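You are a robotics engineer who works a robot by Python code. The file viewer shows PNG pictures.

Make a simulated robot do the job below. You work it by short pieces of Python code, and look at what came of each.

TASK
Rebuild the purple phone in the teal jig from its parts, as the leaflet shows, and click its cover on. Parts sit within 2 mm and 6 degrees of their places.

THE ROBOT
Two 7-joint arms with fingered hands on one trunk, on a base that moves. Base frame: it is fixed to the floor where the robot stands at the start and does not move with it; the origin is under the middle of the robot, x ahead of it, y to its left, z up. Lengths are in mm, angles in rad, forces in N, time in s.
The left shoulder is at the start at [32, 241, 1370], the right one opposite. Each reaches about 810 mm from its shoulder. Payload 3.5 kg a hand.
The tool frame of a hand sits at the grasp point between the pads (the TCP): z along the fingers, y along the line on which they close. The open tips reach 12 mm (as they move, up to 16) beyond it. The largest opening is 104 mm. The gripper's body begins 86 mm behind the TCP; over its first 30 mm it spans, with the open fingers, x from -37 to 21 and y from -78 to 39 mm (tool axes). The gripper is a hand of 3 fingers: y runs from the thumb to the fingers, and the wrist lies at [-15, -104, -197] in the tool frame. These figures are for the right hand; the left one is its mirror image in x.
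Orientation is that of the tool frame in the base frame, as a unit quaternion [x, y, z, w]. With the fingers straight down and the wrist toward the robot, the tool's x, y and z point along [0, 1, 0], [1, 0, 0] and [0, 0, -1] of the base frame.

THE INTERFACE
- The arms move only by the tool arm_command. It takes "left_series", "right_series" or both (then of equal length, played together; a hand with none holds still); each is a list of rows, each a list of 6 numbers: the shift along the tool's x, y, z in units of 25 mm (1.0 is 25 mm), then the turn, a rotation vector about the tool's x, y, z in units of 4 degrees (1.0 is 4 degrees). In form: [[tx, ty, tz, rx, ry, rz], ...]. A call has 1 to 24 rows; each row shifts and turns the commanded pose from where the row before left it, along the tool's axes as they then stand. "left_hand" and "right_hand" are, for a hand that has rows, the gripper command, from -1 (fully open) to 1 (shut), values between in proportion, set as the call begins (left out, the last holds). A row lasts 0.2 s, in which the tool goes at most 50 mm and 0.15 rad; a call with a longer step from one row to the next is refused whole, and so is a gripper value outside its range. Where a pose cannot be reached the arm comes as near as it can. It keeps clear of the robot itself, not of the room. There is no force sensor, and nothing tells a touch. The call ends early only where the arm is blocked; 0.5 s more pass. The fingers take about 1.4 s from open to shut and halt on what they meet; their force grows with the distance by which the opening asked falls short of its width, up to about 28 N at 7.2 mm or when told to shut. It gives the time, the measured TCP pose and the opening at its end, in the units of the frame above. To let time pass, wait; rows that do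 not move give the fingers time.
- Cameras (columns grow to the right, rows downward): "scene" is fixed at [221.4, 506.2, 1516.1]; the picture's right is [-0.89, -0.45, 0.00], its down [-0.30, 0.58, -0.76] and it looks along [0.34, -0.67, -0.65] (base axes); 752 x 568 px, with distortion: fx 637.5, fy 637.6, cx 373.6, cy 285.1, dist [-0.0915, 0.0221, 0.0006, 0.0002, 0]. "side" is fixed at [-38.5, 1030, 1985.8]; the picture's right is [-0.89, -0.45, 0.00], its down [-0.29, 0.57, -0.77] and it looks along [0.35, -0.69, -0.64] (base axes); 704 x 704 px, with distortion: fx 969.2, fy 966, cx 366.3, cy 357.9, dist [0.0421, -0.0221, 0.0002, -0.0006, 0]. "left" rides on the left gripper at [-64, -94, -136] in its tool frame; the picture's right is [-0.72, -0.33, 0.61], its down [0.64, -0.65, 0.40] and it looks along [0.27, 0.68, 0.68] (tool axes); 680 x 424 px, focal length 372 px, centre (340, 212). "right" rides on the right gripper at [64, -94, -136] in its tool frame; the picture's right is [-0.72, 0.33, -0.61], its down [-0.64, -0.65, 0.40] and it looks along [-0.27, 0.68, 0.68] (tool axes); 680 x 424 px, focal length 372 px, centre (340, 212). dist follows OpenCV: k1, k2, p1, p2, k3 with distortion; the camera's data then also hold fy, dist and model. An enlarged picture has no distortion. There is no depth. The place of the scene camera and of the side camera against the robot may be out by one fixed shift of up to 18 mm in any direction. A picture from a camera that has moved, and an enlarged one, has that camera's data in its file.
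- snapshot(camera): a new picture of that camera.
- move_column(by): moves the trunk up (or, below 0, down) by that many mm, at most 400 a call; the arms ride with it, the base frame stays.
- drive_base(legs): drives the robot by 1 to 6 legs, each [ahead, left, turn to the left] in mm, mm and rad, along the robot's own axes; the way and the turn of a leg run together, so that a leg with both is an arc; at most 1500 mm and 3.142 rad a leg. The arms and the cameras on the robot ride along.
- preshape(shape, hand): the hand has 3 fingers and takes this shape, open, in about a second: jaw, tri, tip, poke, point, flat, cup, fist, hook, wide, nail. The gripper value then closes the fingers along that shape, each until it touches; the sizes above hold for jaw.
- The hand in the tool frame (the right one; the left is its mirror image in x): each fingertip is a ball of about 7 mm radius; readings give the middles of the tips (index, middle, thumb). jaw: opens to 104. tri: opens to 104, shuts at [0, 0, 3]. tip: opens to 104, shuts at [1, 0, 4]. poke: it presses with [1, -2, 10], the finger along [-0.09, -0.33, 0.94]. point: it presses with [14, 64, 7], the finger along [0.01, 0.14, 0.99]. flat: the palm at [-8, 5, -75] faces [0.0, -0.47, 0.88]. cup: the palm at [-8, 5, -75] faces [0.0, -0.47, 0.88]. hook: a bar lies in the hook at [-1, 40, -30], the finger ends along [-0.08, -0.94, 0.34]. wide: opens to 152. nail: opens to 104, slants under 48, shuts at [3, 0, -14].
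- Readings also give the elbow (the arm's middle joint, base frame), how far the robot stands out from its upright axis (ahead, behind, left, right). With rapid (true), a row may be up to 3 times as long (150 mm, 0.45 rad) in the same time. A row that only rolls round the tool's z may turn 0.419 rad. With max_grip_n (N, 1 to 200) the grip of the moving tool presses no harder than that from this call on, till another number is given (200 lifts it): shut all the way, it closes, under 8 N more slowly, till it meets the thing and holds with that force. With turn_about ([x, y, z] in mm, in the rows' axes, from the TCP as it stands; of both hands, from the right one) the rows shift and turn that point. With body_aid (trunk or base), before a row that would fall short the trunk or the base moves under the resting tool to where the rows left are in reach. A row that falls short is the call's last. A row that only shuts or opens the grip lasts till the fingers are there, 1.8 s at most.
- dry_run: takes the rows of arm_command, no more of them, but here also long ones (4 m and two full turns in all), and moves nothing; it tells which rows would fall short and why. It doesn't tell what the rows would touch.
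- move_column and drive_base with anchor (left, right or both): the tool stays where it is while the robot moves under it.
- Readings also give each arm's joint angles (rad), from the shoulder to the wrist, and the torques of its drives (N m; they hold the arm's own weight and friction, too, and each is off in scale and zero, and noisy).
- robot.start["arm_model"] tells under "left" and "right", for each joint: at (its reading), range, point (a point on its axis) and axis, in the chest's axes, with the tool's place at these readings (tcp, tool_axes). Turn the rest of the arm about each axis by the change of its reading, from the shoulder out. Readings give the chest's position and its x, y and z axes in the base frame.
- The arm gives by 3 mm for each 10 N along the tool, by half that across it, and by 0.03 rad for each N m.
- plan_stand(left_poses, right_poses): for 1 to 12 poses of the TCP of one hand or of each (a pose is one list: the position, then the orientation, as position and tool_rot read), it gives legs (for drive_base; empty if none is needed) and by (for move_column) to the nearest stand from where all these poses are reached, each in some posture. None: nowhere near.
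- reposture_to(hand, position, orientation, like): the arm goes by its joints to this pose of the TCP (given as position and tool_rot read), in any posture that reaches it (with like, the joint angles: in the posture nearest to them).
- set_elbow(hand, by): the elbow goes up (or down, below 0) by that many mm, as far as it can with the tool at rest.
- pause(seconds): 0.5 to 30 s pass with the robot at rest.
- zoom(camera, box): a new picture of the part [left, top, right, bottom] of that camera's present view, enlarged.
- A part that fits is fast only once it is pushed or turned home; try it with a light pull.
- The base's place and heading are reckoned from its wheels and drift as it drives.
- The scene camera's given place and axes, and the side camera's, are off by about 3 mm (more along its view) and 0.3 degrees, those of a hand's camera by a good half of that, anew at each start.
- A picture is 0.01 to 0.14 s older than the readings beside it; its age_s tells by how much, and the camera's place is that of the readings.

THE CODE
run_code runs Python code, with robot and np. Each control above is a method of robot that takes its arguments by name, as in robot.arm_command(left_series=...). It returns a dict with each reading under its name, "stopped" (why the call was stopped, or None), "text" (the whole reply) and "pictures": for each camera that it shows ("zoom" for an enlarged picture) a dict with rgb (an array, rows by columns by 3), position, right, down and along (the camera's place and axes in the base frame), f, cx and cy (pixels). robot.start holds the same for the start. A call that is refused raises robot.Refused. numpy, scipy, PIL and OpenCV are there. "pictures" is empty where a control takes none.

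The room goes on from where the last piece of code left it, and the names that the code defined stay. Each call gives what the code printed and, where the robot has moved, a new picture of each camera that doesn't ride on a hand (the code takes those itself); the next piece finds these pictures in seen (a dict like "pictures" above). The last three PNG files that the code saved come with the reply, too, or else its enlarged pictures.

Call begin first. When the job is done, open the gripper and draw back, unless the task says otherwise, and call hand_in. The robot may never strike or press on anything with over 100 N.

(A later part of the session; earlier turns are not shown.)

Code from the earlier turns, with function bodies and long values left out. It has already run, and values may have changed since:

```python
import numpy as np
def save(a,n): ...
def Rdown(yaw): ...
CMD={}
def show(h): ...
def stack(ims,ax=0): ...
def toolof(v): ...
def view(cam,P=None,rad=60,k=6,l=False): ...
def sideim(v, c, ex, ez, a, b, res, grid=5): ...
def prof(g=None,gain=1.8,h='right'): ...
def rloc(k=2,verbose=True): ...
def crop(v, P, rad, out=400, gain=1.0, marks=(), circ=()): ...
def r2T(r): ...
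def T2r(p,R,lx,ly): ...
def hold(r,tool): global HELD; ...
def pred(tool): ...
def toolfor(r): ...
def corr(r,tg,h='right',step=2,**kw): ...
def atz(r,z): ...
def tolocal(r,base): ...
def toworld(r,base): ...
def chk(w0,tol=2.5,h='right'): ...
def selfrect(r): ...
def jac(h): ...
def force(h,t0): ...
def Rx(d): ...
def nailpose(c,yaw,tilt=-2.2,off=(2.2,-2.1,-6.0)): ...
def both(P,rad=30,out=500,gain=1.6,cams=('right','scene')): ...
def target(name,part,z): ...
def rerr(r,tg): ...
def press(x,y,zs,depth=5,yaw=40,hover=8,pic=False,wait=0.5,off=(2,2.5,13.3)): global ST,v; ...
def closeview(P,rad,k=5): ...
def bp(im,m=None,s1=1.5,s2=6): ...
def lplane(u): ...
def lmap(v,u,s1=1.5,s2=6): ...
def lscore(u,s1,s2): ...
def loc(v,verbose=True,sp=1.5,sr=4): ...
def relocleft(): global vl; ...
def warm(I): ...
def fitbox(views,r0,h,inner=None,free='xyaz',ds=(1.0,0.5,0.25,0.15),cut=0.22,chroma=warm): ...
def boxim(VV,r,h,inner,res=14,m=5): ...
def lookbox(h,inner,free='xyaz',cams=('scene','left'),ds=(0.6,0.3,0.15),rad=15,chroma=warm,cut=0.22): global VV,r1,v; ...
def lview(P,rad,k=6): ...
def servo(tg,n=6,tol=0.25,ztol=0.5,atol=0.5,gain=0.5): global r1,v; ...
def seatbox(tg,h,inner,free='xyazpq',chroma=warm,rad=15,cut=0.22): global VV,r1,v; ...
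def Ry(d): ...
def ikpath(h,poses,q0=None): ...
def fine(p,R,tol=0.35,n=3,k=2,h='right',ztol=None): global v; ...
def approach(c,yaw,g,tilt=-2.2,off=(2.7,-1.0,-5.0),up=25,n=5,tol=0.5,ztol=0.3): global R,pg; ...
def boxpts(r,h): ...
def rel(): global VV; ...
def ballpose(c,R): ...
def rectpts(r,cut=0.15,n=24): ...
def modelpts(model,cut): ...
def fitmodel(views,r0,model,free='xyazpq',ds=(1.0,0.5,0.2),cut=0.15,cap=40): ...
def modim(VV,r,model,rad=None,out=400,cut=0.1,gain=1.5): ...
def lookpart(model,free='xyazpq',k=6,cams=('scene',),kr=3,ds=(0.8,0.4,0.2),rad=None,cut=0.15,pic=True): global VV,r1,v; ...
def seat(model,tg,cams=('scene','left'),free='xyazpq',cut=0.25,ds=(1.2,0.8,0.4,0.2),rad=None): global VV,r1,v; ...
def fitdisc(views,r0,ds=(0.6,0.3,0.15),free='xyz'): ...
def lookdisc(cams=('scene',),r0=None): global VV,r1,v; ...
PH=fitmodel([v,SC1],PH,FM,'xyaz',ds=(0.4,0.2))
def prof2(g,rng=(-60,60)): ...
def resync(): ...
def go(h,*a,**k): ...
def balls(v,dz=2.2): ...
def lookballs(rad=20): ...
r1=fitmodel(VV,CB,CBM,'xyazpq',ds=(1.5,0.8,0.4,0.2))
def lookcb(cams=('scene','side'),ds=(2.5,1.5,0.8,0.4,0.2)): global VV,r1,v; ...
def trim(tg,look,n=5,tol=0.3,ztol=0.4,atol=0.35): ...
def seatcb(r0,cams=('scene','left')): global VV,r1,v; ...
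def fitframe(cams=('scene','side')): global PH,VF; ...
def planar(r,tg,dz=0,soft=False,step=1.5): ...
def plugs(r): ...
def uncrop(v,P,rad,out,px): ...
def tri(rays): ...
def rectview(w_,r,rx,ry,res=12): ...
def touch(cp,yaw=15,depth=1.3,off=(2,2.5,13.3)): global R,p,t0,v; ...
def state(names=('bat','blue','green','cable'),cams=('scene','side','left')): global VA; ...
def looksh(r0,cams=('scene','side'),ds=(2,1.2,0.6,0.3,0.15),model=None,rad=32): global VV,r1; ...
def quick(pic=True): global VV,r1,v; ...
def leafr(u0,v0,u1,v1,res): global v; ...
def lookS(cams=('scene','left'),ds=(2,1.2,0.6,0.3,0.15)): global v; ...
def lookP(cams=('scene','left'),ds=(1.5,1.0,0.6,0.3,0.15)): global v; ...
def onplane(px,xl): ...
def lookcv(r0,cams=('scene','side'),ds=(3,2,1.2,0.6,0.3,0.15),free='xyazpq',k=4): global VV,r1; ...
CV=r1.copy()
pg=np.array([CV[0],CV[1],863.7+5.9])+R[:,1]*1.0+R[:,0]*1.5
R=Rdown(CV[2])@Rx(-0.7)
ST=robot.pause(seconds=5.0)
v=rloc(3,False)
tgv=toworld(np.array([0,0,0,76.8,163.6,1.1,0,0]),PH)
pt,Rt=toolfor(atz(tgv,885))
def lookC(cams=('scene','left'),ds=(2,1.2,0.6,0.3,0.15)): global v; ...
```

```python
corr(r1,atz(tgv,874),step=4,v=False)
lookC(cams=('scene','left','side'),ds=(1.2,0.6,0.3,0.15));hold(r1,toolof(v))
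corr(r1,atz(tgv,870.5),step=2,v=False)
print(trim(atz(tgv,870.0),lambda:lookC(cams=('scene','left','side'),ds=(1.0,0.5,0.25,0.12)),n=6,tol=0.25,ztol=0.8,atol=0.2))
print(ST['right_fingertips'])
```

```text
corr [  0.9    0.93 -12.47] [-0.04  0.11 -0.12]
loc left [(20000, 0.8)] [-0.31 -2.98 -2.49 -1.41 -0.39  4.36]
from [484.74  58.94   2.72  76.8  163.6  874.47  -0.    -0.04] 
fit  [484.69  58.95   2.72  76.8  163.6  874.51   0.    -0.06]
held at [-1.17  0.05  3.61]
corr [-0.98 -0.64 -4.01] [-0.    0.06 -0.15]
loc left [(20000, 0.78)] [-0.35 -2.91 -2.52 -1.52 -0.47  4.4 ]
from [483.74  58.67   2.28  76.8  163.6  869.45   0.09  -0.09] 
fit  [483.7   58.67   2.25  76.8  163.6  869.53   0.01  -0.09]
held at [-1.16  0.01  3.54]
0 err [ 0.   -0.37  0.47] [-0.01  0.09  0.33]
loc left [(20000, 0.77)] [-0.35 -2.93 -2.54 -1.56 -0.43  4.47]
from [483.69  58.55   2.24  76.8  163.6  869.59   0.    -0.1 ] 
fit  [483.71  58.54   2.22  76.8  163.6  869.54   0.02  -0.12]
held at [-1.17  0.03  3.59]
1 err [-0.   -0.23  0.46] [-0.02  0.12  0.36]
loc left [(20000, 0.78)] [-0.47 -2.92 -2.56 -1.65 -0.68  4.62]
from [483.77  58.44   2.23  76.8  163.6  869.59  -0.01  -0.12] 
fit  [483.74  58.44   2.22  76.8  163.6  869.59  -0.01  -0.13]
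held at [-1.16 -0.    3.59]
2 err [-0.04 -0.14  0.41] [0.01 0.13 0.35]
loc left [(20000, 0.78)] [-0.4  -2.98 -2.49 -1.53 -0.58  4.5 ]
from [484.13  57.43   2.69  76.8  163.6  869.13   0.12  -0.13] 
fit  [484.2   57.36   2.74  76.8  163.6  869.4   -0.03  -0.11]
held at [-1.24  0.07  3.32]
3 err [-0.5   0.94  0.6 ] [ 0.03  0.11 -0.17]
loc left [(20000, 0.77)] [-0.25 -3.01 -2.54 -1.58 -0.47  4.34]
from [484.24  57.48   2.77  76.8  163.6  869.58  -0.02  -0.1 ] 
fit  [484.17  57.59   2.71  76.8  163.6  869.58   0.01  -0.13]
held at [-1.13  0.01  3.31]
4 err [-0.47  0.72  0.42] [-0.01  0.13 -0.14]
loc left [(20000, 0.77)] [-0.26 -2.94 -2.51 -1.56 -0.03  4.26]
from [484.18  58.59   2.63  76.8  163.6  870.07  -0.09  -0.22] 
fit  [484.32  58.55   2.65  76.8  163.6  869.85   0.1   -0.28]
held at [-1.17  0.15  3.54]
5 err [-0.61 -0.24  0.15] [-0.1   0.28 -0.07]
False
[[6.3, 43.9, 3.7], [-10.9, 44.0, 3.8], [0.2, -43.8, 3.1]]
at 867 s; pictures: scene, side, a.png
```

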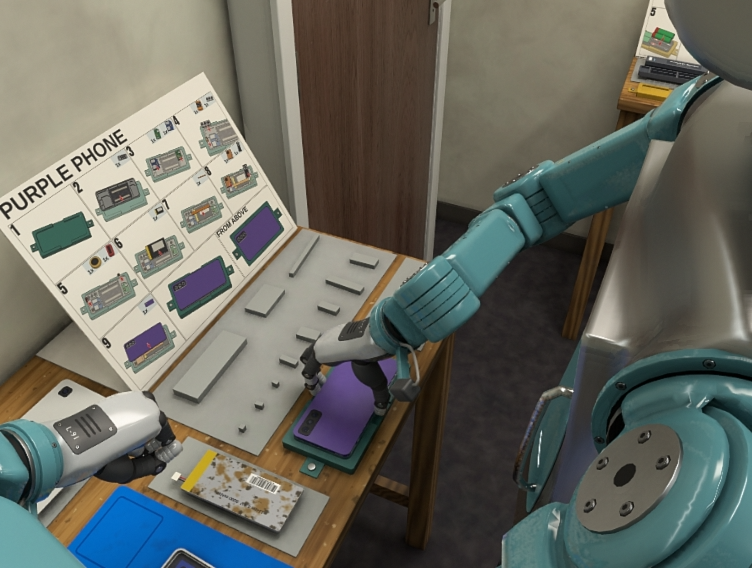

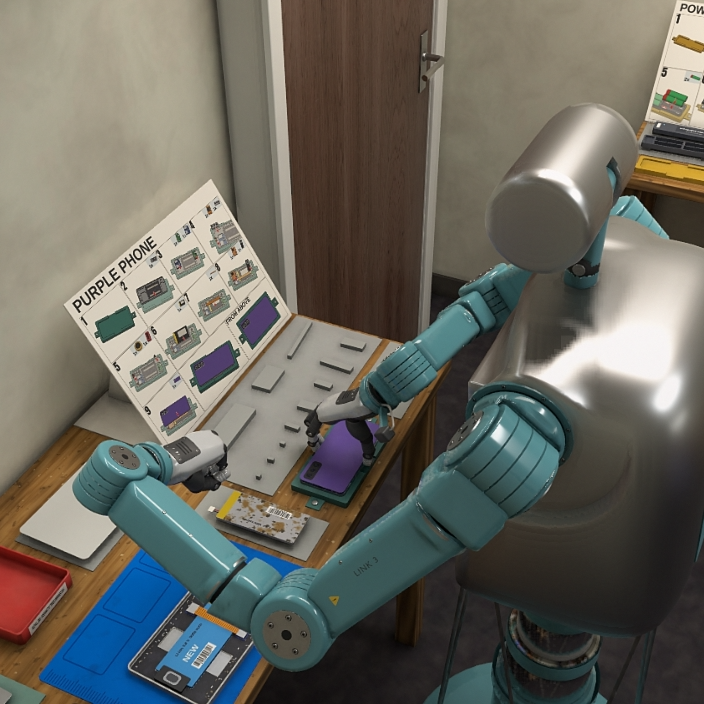

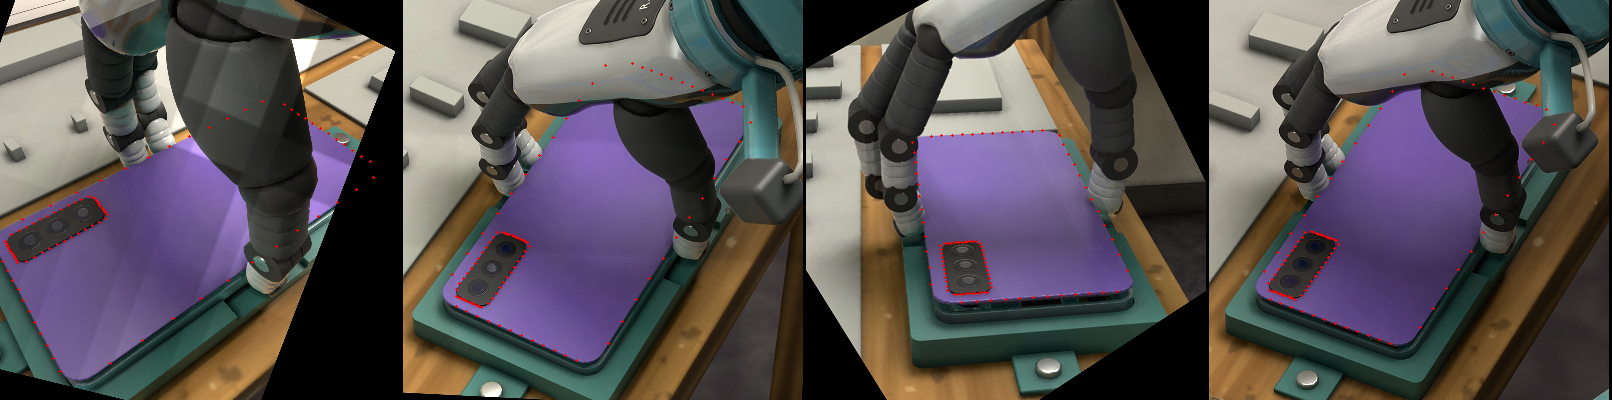

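```python
t0=np.array(ST['right_joint torques'])
for i in range(5):
    e=tgv[:2]-r1[:2];dz=np.clip(868.0-r1[5],-1.2,0.3)
    if np.abs(e).max()<0.3 and abs(tgv[2]-r1[2])<0.22 and r1[5]<868.6: break
    planar(r1,tgv,dz=dz,soft=True)
    lookC(cams=('scene','left','side'),ds=(0.8,0.4,0.2,0.12));hold(r1,toolof(v));print(i,'local',tolocal(r1,PH),'F',force('right',t0))
```

```text
loc left [(20000, 0.78)] [-0.35 -2.86 -2.57 -1.78 -0.87  4.45]
from [483.36  58.48   2.72  76.8  163.6  870.18   0.07  -0.2 ] 
fit  [483.41  58.47   2.72  76.8  163.6  870.11   0.09  -0.2 ]
held at [-1.17  0.19  3.61]
0 local [ -0.29   0.18   0.15  76.8  163.6    5.7    0.08  -0.2 ] F [1.59 1.83 0.41]
loc left [(20000, 0.78)] [-0.49 -2.89 -2.59 -1.73 -0.8   4.61]
from [483.95  57.64   2.72  76.8  163.6  868.59   0.15  -0.23] 
fit  [484.06  57.6    2.72  76.8  163.6  868.66  -0.05  -0.34]
held at [-1.22  0.29  3.55]
1 local [  0.32  -0.72   0.15  76.8  163.6    4.25  -0.07  -0.34] F [0.18 1.48 1.97]
loc left [(20000, 0.78)] [-0.31 -2.99 -2.49 -1.35 -0.25  4.42]
from [483.8   58.31   2.28  76.8  163.6  868.16  -0.43   0.06] 
fit  [483.74  58.37   2.19  76.8  163.6  868.09  -0.42  -0.06]
held at [-1.16  0.23  3.61]
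2 local [  0.04   0.06  -0.39  76.8  163.6    3.69  -0.42  -0.05] F [-0.13 -0.22  2.8 ]
loc left [(20000, 0.77)] [-0.37 -3.   -2.54 -1.52 -0.61  4.39]
from [483.68  58.34   2.14  76.8  163.6  868.03  -0.45  -0.03] 
fit  [483.8   58.32   2.21  76.8  163.6  868.05  -0.53  -0.05]
held at [-1.19  0.36  3.59]
3 local [  0.1    0.01  -0.36  76.8  163.6    3.65  -0.53  -0.03] F [-0.09 -0.52  1.92]
loc left [(20000, 0.78)] [-0.31 -2.99 -2.53 -1.53 -0.41  4.37]
from [483.93  58.41   2.64  76.8  163.6  868.06  -0.48  -0.06] 
fit  [483.82  58.4    2.56  76.8  163.6  868.06  -0.52  -0.07]
held at [-1.19  0.25  3.59]
4 local [  0.12   0.09  -0.02  76.8  163.6    3.66  -0.52  -0.05] F [ 1.33  1.94 -0.37]
at 869 s; pictures: scene, side, a.png
```

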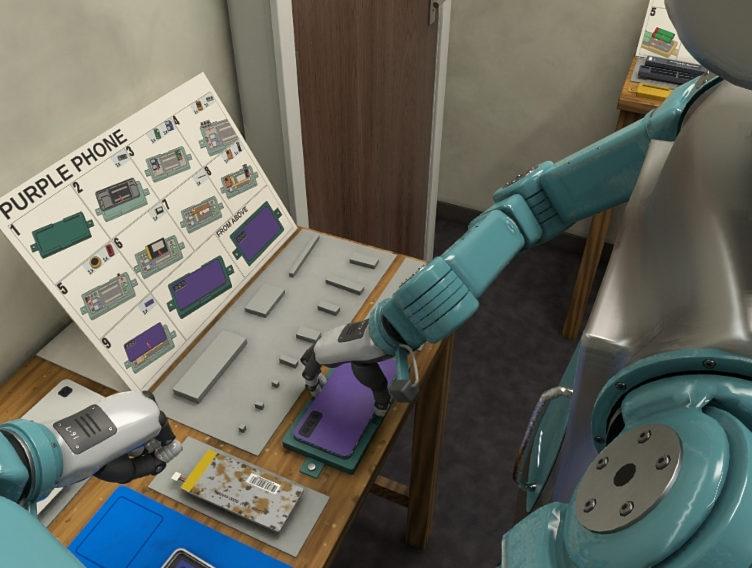

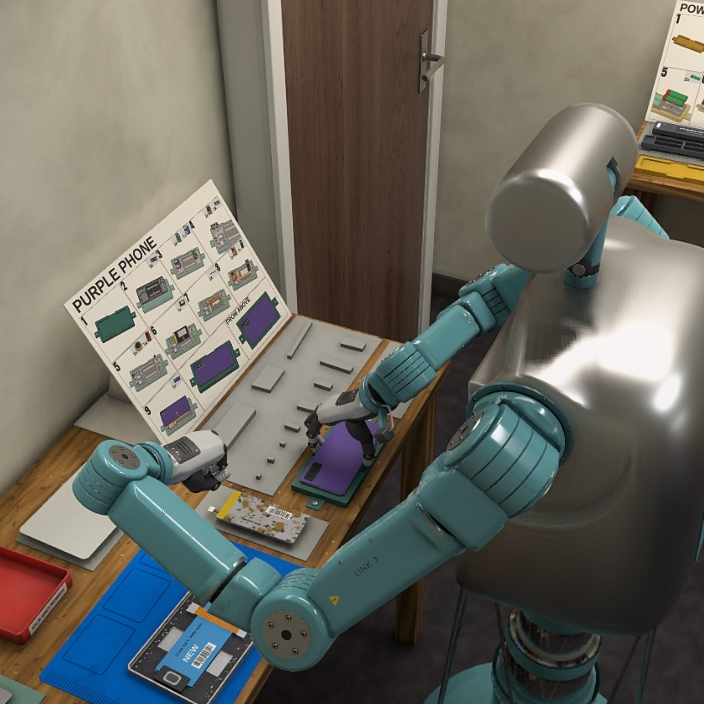

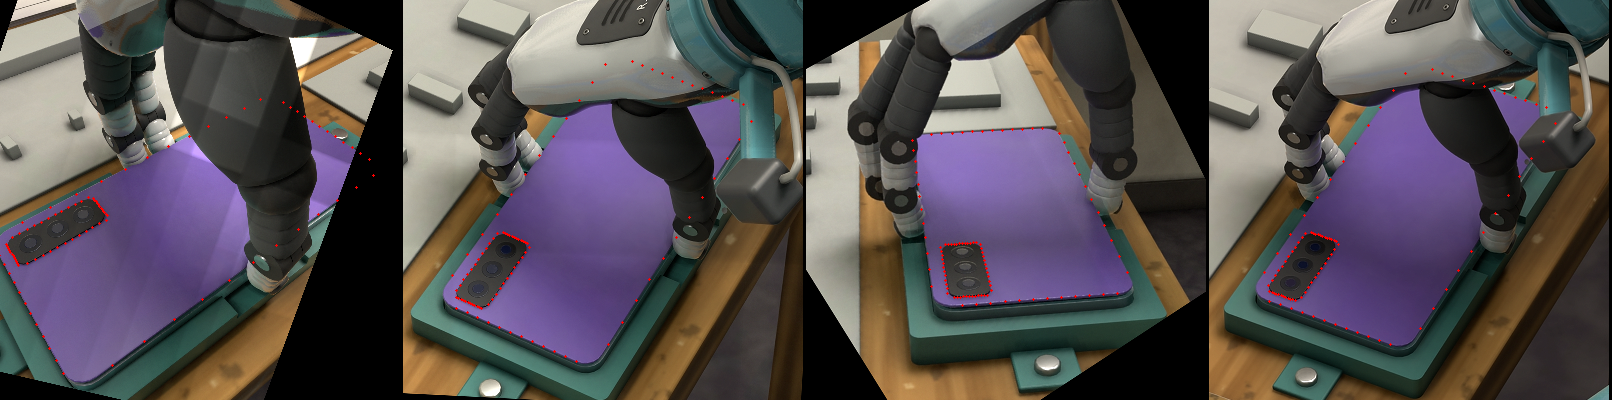

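```python
for i in range(3):
    e=tgv[:2]-r1[:2]
    go('right',CMD['right'][0]+np.r_[e*0.5,-1.0],v=False)
    lookC(cams=('scene','left','side'),ds=(0.8,0.4,0.2,0.12));hold(r1,toolof(v));print(i,'local',tolocal(r1,PH),'F',force('right',t0),ST['right_fingertips'])
    if r1[5]<866.0: break
```

```text
loc left [(20000, 0.78)] [-0.35 -3.03 -2.51 -1.46 -0.49  4.39]
from [483.6   59.02   2.59  76.8  163.6  867.56  -0.64  -0.1 ] 
fit  [483.73  58.97   2.7   76.8  163.6  867.48  -0.39  -0.1 ]
held at [-1.25  0.38  3.66]
0 local [  0.06   0.66   0.13  76.8  163.6    3.08  -0.4   -0.08] F [-0.19 -0.49  2.76] [[6.3, 43.9, 3.7], [-10.9, 44.0, 3.8], [0.2, -43.8, 3.1]]
loc left [(20000, 0.78)] [-0.26 -2.98 -2.52 -1.53 -0.24  4.37]
from [483.65  58.93   2.71  76.8  163.6  867.2   -0.23  -0.07] 
fit  [483.67  58.92   2.67  76.8  163.6  867.33  -0.28  -0.13]
held at [-1.26  0.39  3.53]
1 local [ -0.01   0.62   0.09  76.8  163.6    2.93  -0.29  -0.12] F [2.11 1.45 2.21] [[6.3, 43.9, 3.7], [-10.9, 44.0, 3.8], [0.2, -43.8, 3.1]]
loc left [(20000, 0.77)] [-0.31 -3.03 -2.5  -1.55 -0.46  4.46]
from [483.44  58.35   2.73  76.8  163.6  866.93  -0.2   -0.33] 
fit  [483.67  58.49   2.8   76.8  163.6  867.04  -0.53  -0.53]
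held at [-1.14  0.62  3.41]
2 local [ -0.03   0.18   0.22  76.8  163.6    2.64  -0.55  -0.51] F [1.6  2.52 5.08] [[6.3, 43.9, 3.7], [-9.9, 43.6, 3.9], [0.2, -43.8, 3.1]]
at 870 s; pictures: scene, side, a.png
```

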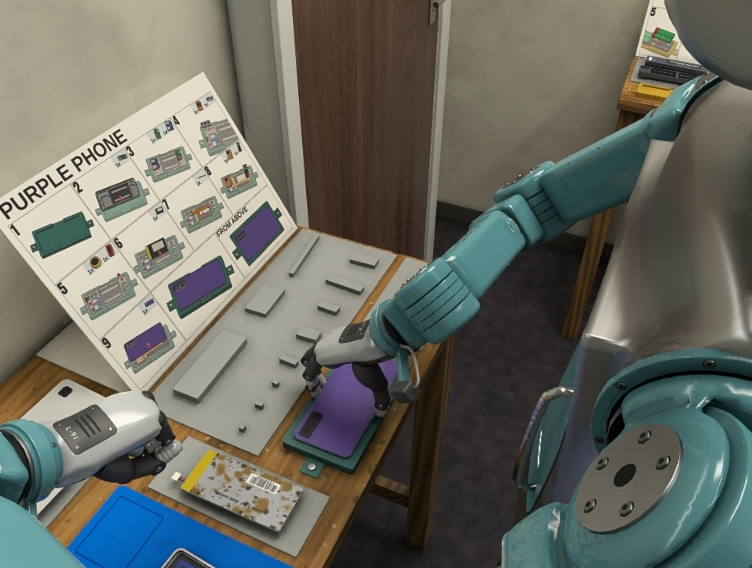

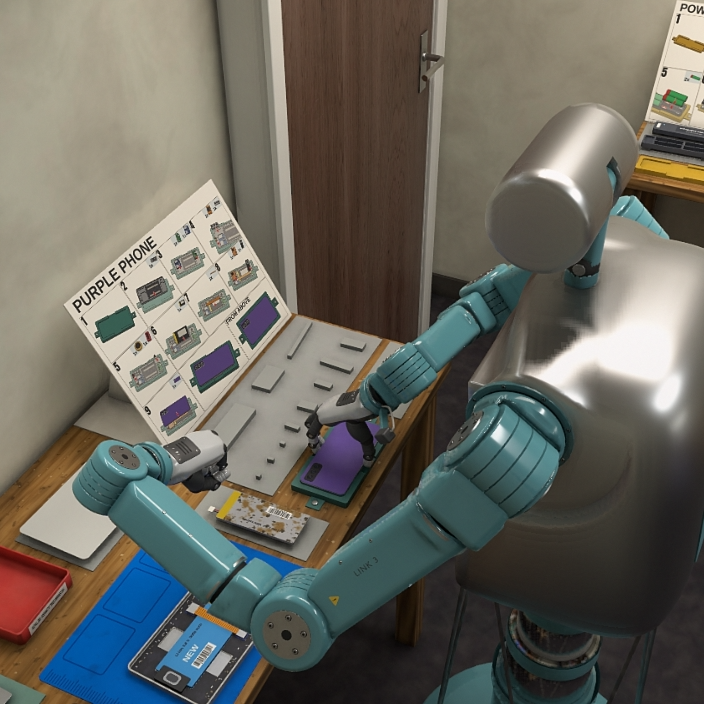

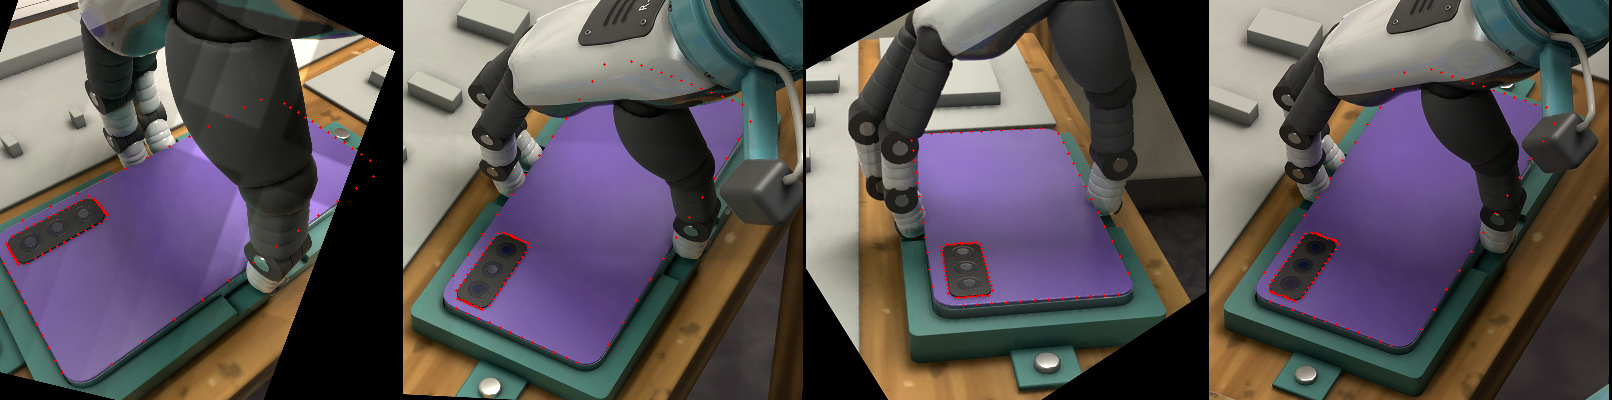

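```python
v=rloc(3)
lookcv(tgv,cams=('scene','left','side'))
print(tolocal(r1,PH))
```

```text
loc right [(19317, 0.87)] [-1.15 -0.35  0.71  0.35  0.99  1.45]
true tool [483.01  59.74 870.49] vs cmd [ 0.72 -0.26  0.89] rot [-0.06 -0.52  0.16]
from [483.7   58.31   2.58  76.8  163.6  865.5    0.     0.  ] 
fit  [483.68  58.48   2.8   76.8  163.6  867.05  -0.54  -0.52]
[ -0.01   0.17   0.22  76.8  163.6    2.65  -0.56  -0.5 ]
at 870 s; pictures: a.png
```

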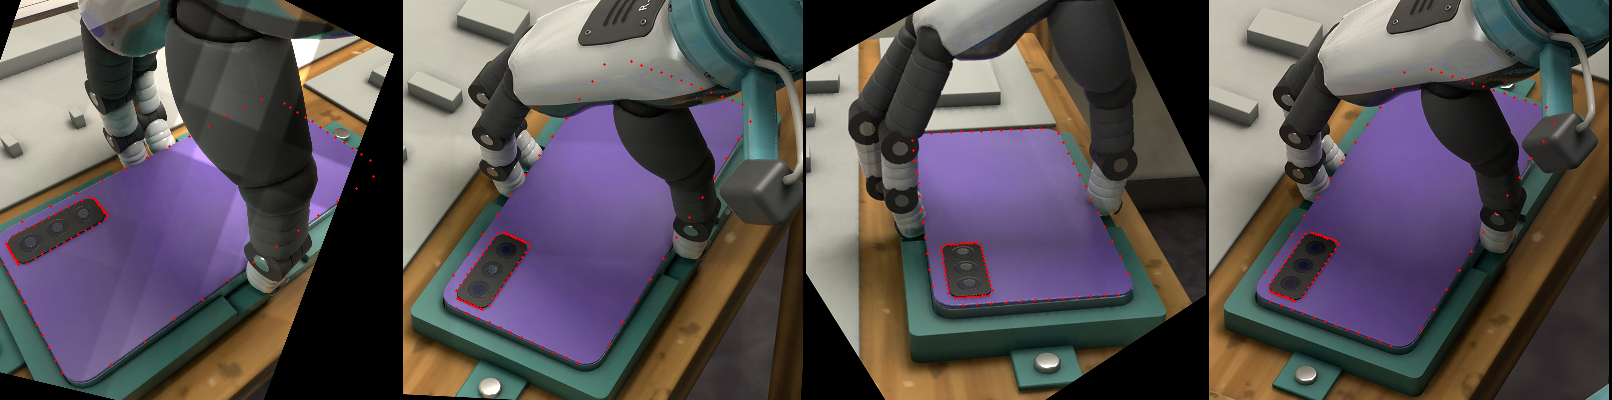

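```python
go('right',CMD['right'][0]+[0,0,0.7],v=False)
go('right',g=-0.57,nmin=4,v=False)
print(ST['right_grip_width'],ST['right_fingertips'])
v=rloc(3)
lookcv(tgv,cams=('scene','left','side'))
print(tolocal(r1,PH))
```

```text
81.1 [[5.5, 48.0, 3.9], [-9.8, 48.6, 3.7], [0.3, -48.1, 2.0]]
loc right [(19021, 0.87)] [-0.69 -1.43 -0.45  1.31  0.44  1.74]
true tool [481.86  59.91 870.32] vs cmd [-0.43 -0.09  0.02] rot [-0.01 -0.55  0.18]
loc left [(20000, 0.78)] [-0.38 -2.94 -2.53 -1.55 -0.85  4.4 ]
from [483.7   58.31   2.58  76.8  163.6  865.5    0.     0.  ] 
fit  [483.13  58.51   2.68  76.8  163.6  865.84  -0.02   0.25]
[ -0.57   0.23   0.1   76.8  163.6    1.44  -0.     0.25]
at 872 s; pictures: scene, side, a.png
```

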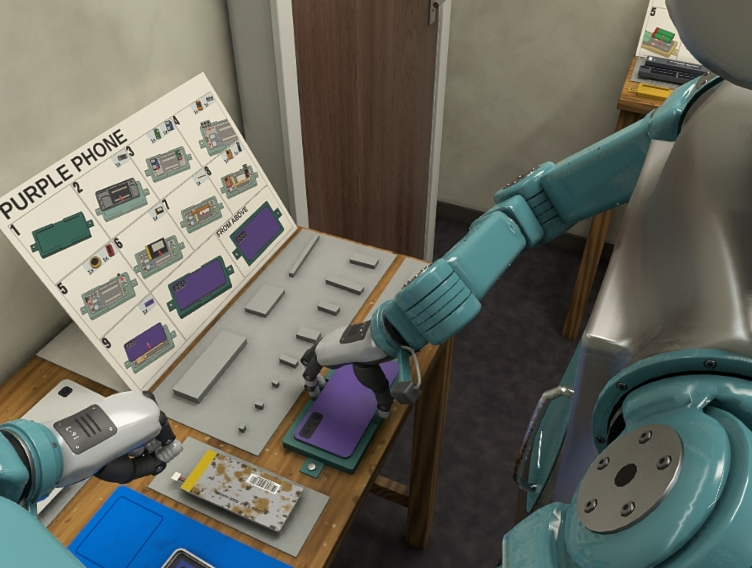

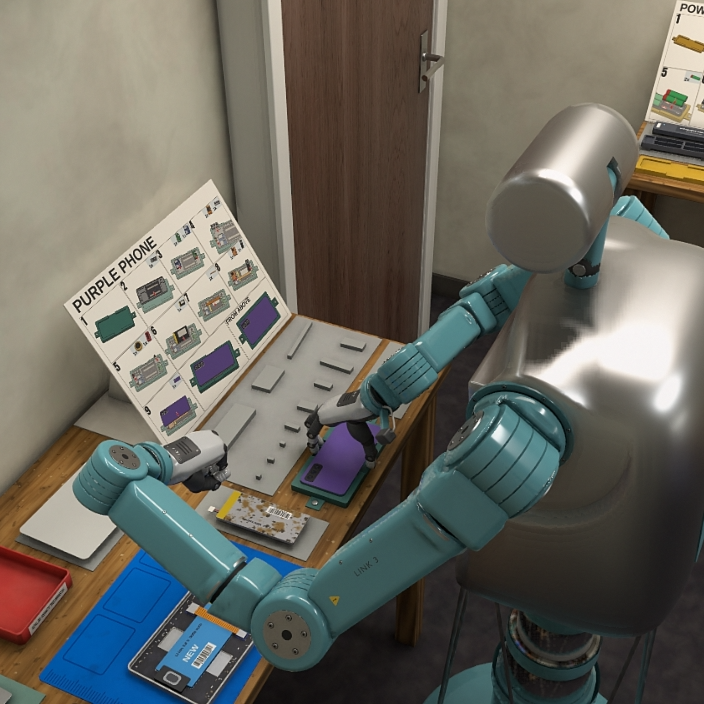

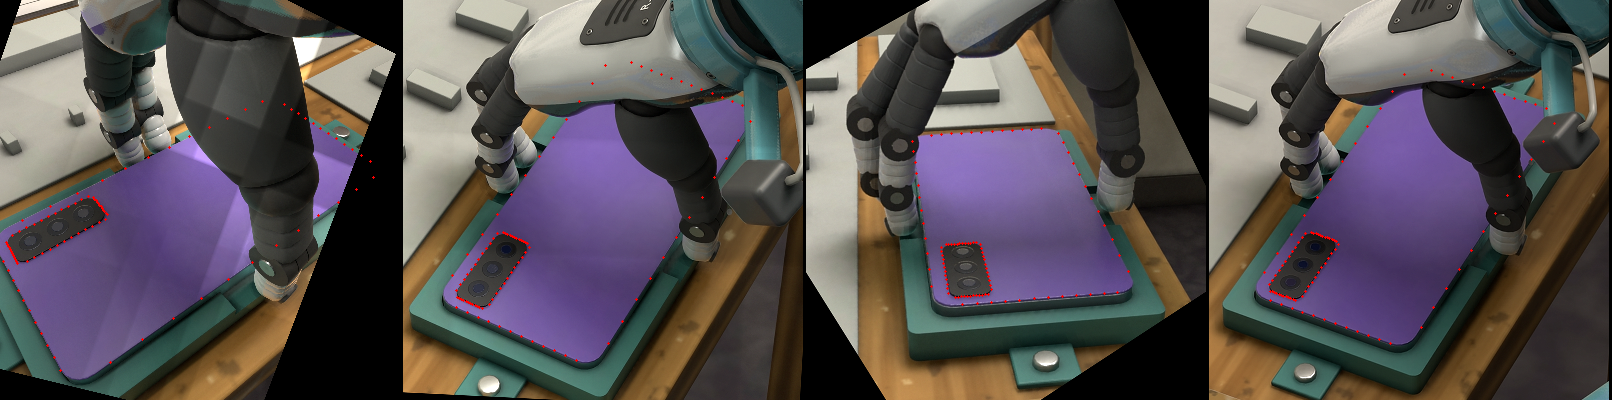

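```python
go('right',CMD['right'][0]+[0,0,12],step=4,v=False)
go('right',CMD['right'][0]+[0,0,30],step=10,v=False)
v=rloc(3);resync()
lookcv(tgv,cams=('scene','left','side'))
print(tolocal(r1,PH)); cv_before=r1.copy()
P=np.array([483.7,58.3+80,864.5])
save(stack([crop(lview(P,45),P,45,800,1.6),crop(view('scene',P,45),P,45,800,1.6)],1),'b.png')
```

```text
loc right [(20000, 0.96), (4060, 0.98)] [-0.24 -0.8   0.18  1.32  0.18  0.6 ]
true tool [483.28  58.93 911.58] vs cmd [ 0.99 -1.06 -0.72] rot [-0.1  -0.33  0.11]
loc left [(20000, 0.81)] [-0.29 -2.96 -2.54 -1.66 -0.32  4.31]
from [483.7   58.31   2.58  76.8  163.6  865.5    0.     0.  ] 
fit  [483.12  58.5    2.64  76.8  163.6  865.87  -0.07   0.27]
[ -0.57   0.22   0.07  76.8  163.6    1.47  -0.06   0.28]
at 874 s; pictures: scene, side, a.png, b.png
```

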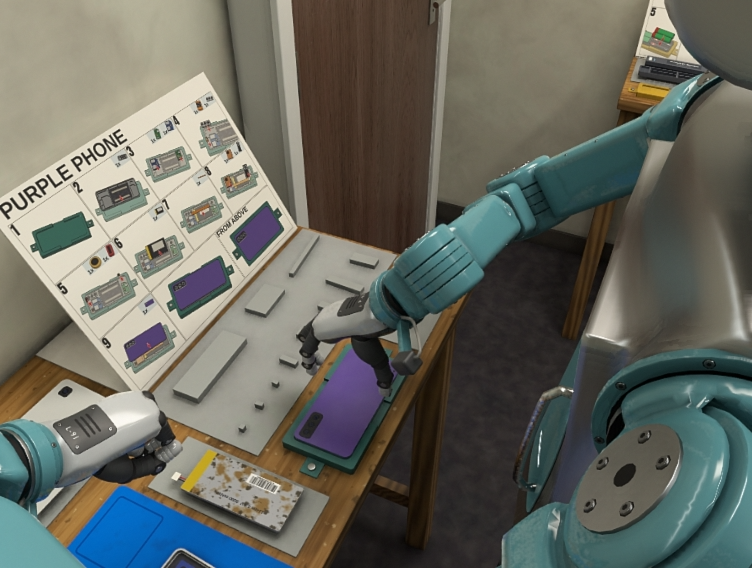

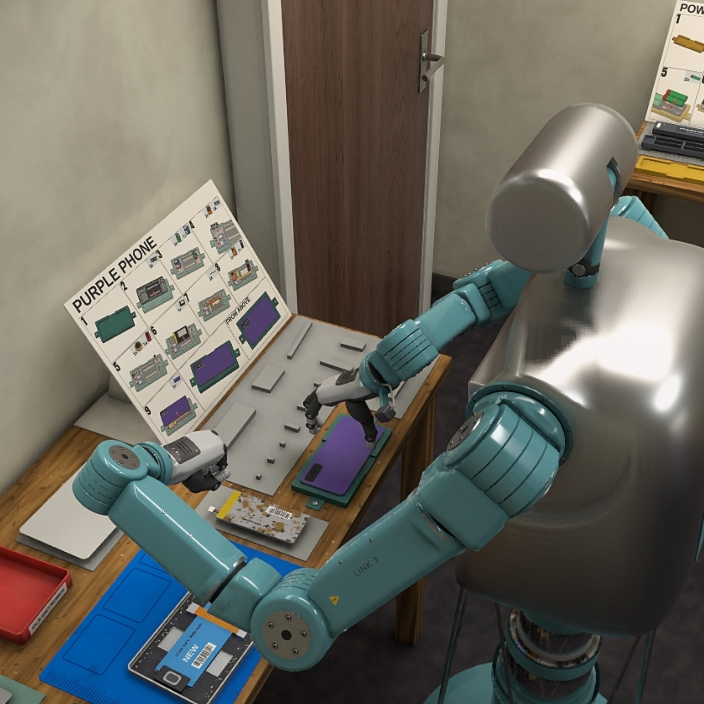

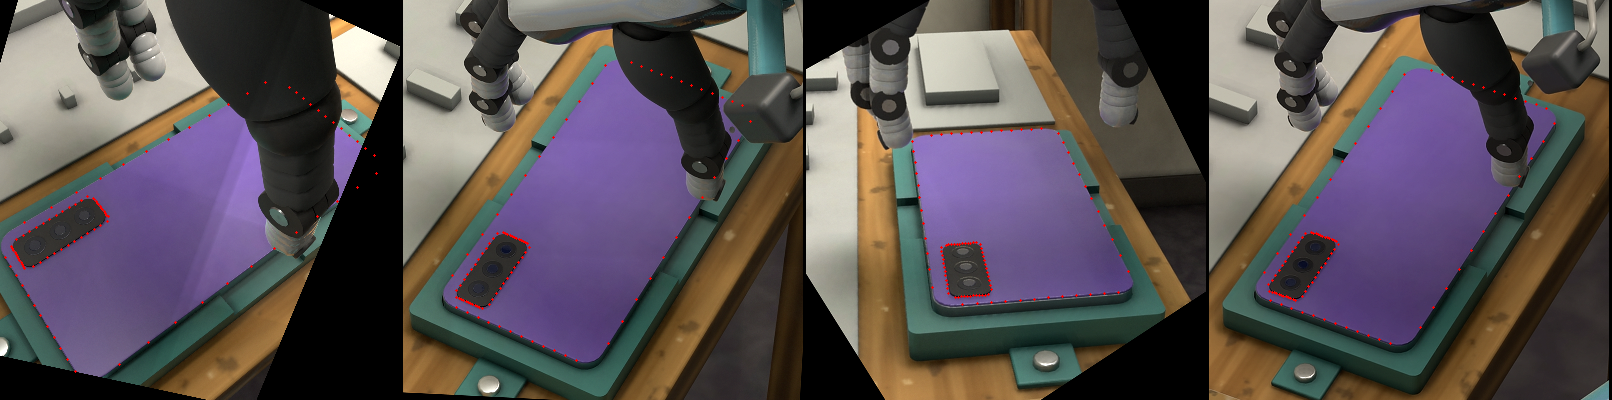

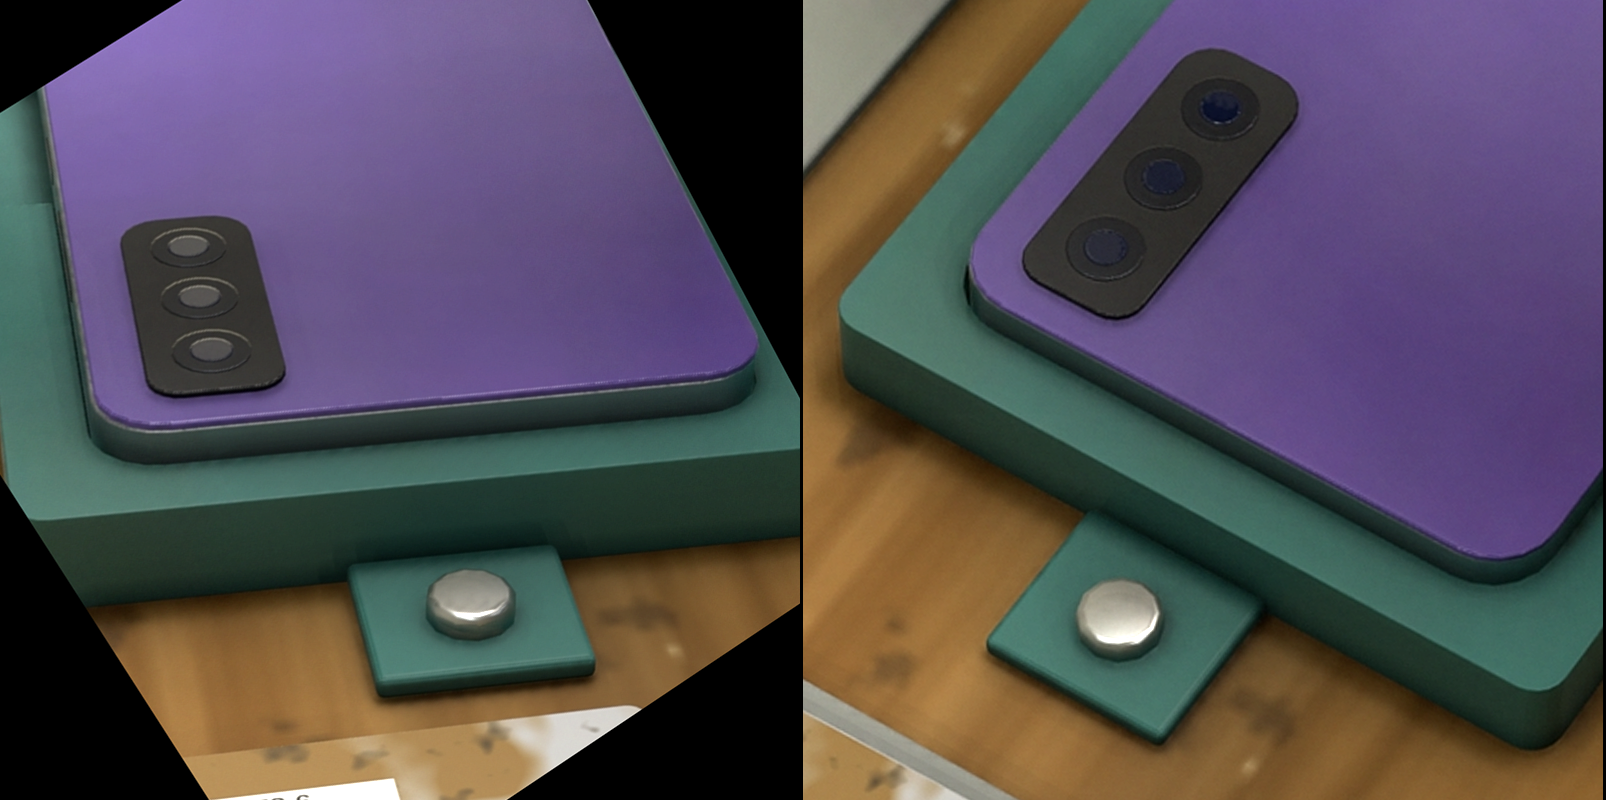

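```python
z=robot.zoom(camera='scene',box=[100,280,200,390])['pictures']['zoom']['rgb']
from PIL import Image
im=Image.fromarray(z).resize((900,990),Image.LANCZOS);im.save('a.png')
go('right',CMD['right'][0]+[0,0,15],step=10,v=False)
ST=robot.preshape(shape='poke',hand='right')
print(ST['right_fingertips'],ST['right_position'])
```

```text
[[1.1, 7.2, 4.2], [-9.1, -3.7, -44.7], [12.3, 1.9, -38.5]] [482.8, 58.8, 927.0]
at 876 s; pictures: scene, side, a.png
```

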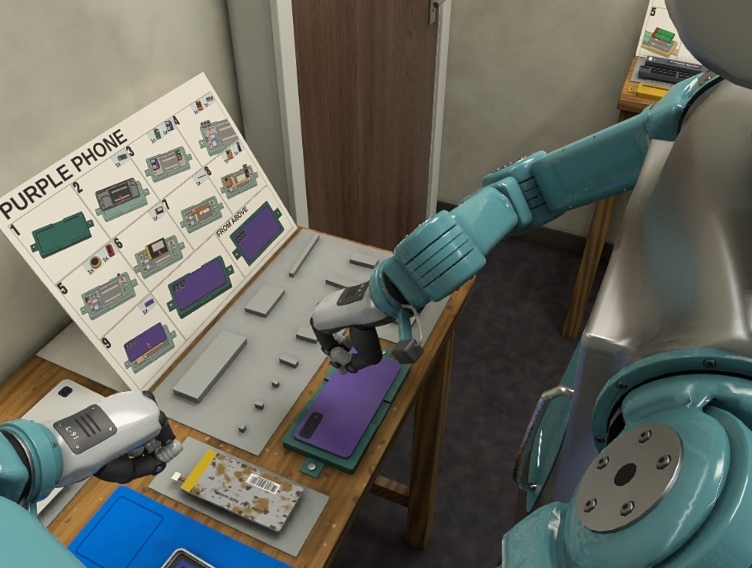

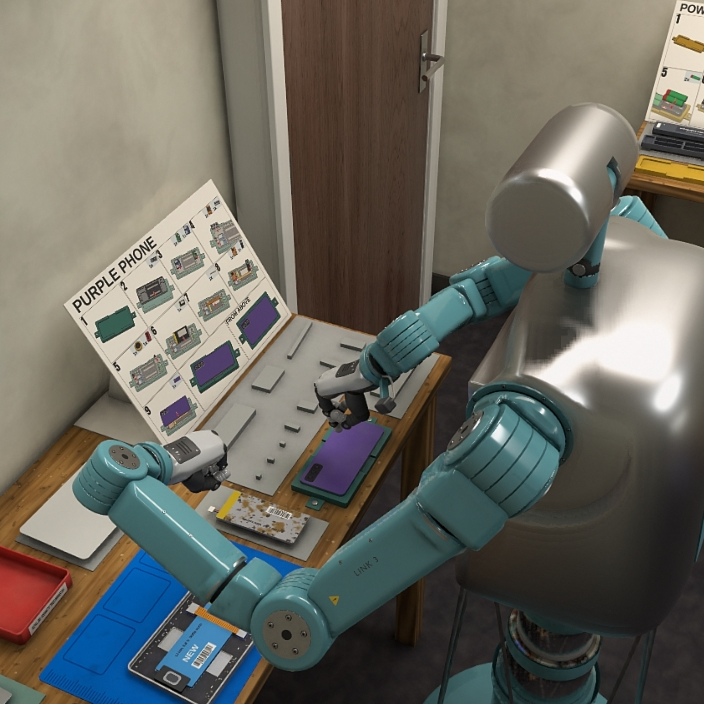

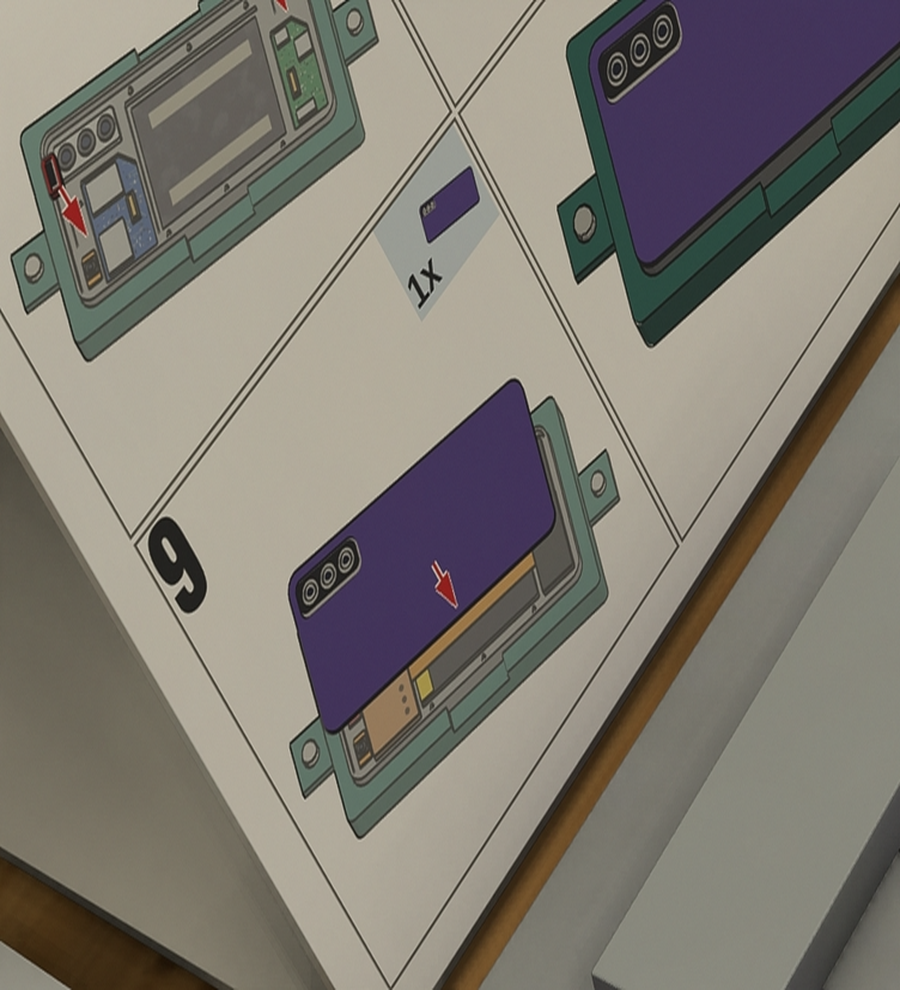

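```python
def cvp(lx,ly):
    a=np.radians(PH[2]);return np.array(PH[:2])+np.array([[np.cos(a),-np.sin(a)],[np.sin(a),np.cos(a)]])@[lx,ly]
print(PH)
x,y=cvp(0,0)
press(x,y,865.8,depth=6,yaw=15,pic=True)
import shutil;shutil.copy('a.png','b.png')
go('right',CMD['right'][0]+[0,0,25],step=10,v=False)
v=rloc(3,False);resync()
lookcv(tgv,cams=('scene','left','side'))
print(tolocal(r1,PH))
```

```text
[483.7   58.31   2.58  76.67 163.65 864.4    0.     0.  ]
press at 483.70470042403883 58.30706639243918 tool-contact [ 1.47  0.23 -0.7 ] F [ 0.94 -0.7  10.52] [2.3, -0.6, 2.6]
loc left [(20000, 0.83)] [-0.28 -2.96 -2.57 -1.39 -0.84  4.43]
loc left [(20000, 0.83)] [-0.28 -2.97 -2.53 -1.44 -0.4   4.5 ]
from [483.7   58.31   2.58  76.8  163.6  865.5    0.     0.  ] 
fit  [483.38  58.43   2.69  76.8  163.6  865.96  -0.09   0.3 ]
[ -0.32   0.14   0.12  76.8  163.6    1.56  -0.08   0.3 ]
at 884 s; pictures: scene, side, b.png, a.png
```

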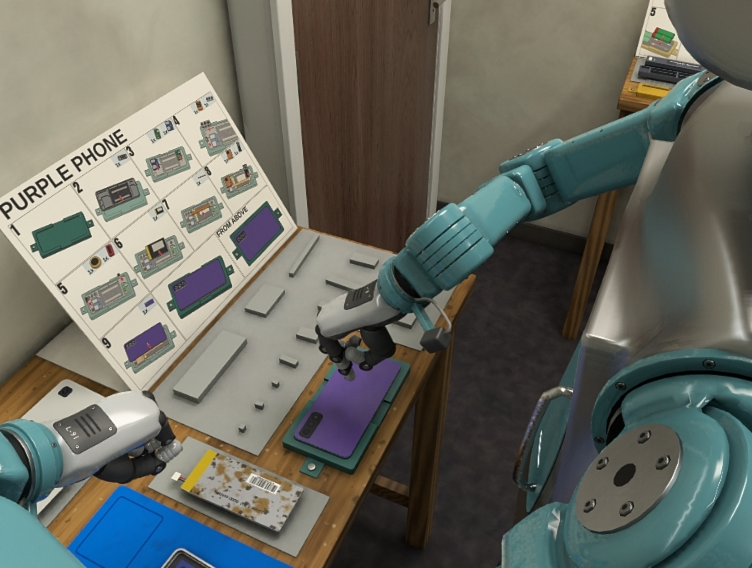

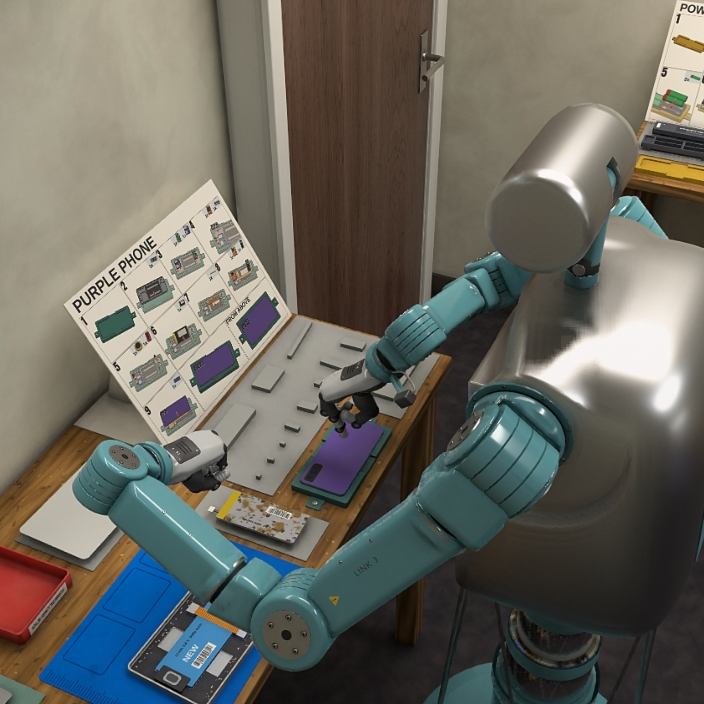

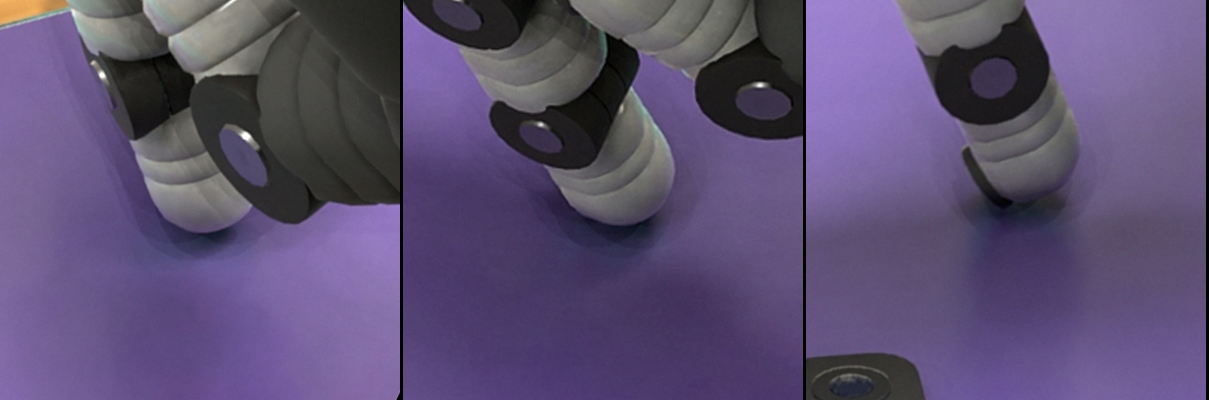

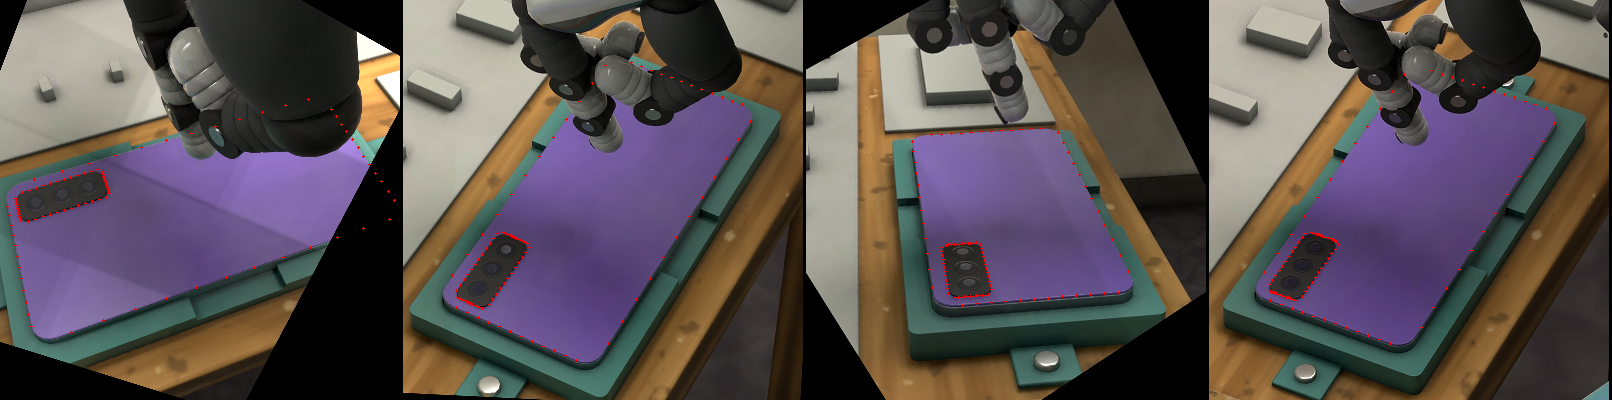

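```python
def edgepics():
    P=np.array([*cvp(0,81),864.5]);P2=np.array([*cvp(-38,0),864.5])
    return [crop(lview(P,45),P,42,800,1.6),crop(view('scene',P,45),P,42,800,1.6)]
e0=edgepics()
press(x,y,865.8,depth=12,yaw=15,pic=True)
shutil.copy('a.png','b.png')
go('right',CMD['right'][0]+[0,0,25],step=10,v=False)
v=rloc(3,False);resync()
lookcv(tgv,cams=('scene','left','side'))
print(tolocal(r1,PH))
e1=edgepics()
save(stack([stack([e[280:560] for e in e0],1),stack([e[280:560] for e in e1],1)],0),'a.png')
```

```text
press at 483.70470042403883 58.30706639243918 tool-contact [ 1.42  0.37 -1.21] F [-0.62 -1.93 19.68] [1.5, -1.5, 2.3]
loc left [(20000, 0.85)] [-0.36 -3.93 -4.49 -1.33  0.65  6.1 ]
loc left [(20000, 0.85)] [-0.45 -2.24 -3.83 -1.58 -0.74  4.43]
from [483.7   58.31   2.58  76.8  163.6  865.5    0.     0.  ] 
fit  [483.38  58.57   2.72  76.8  163.6  866.01  -0.07   0.27]
[ -0.31   0.27   0.14  76.8  163.6    1.61  -0.06   0.27]
at 893 s; pictures: scene, side, b.png, a.png
```

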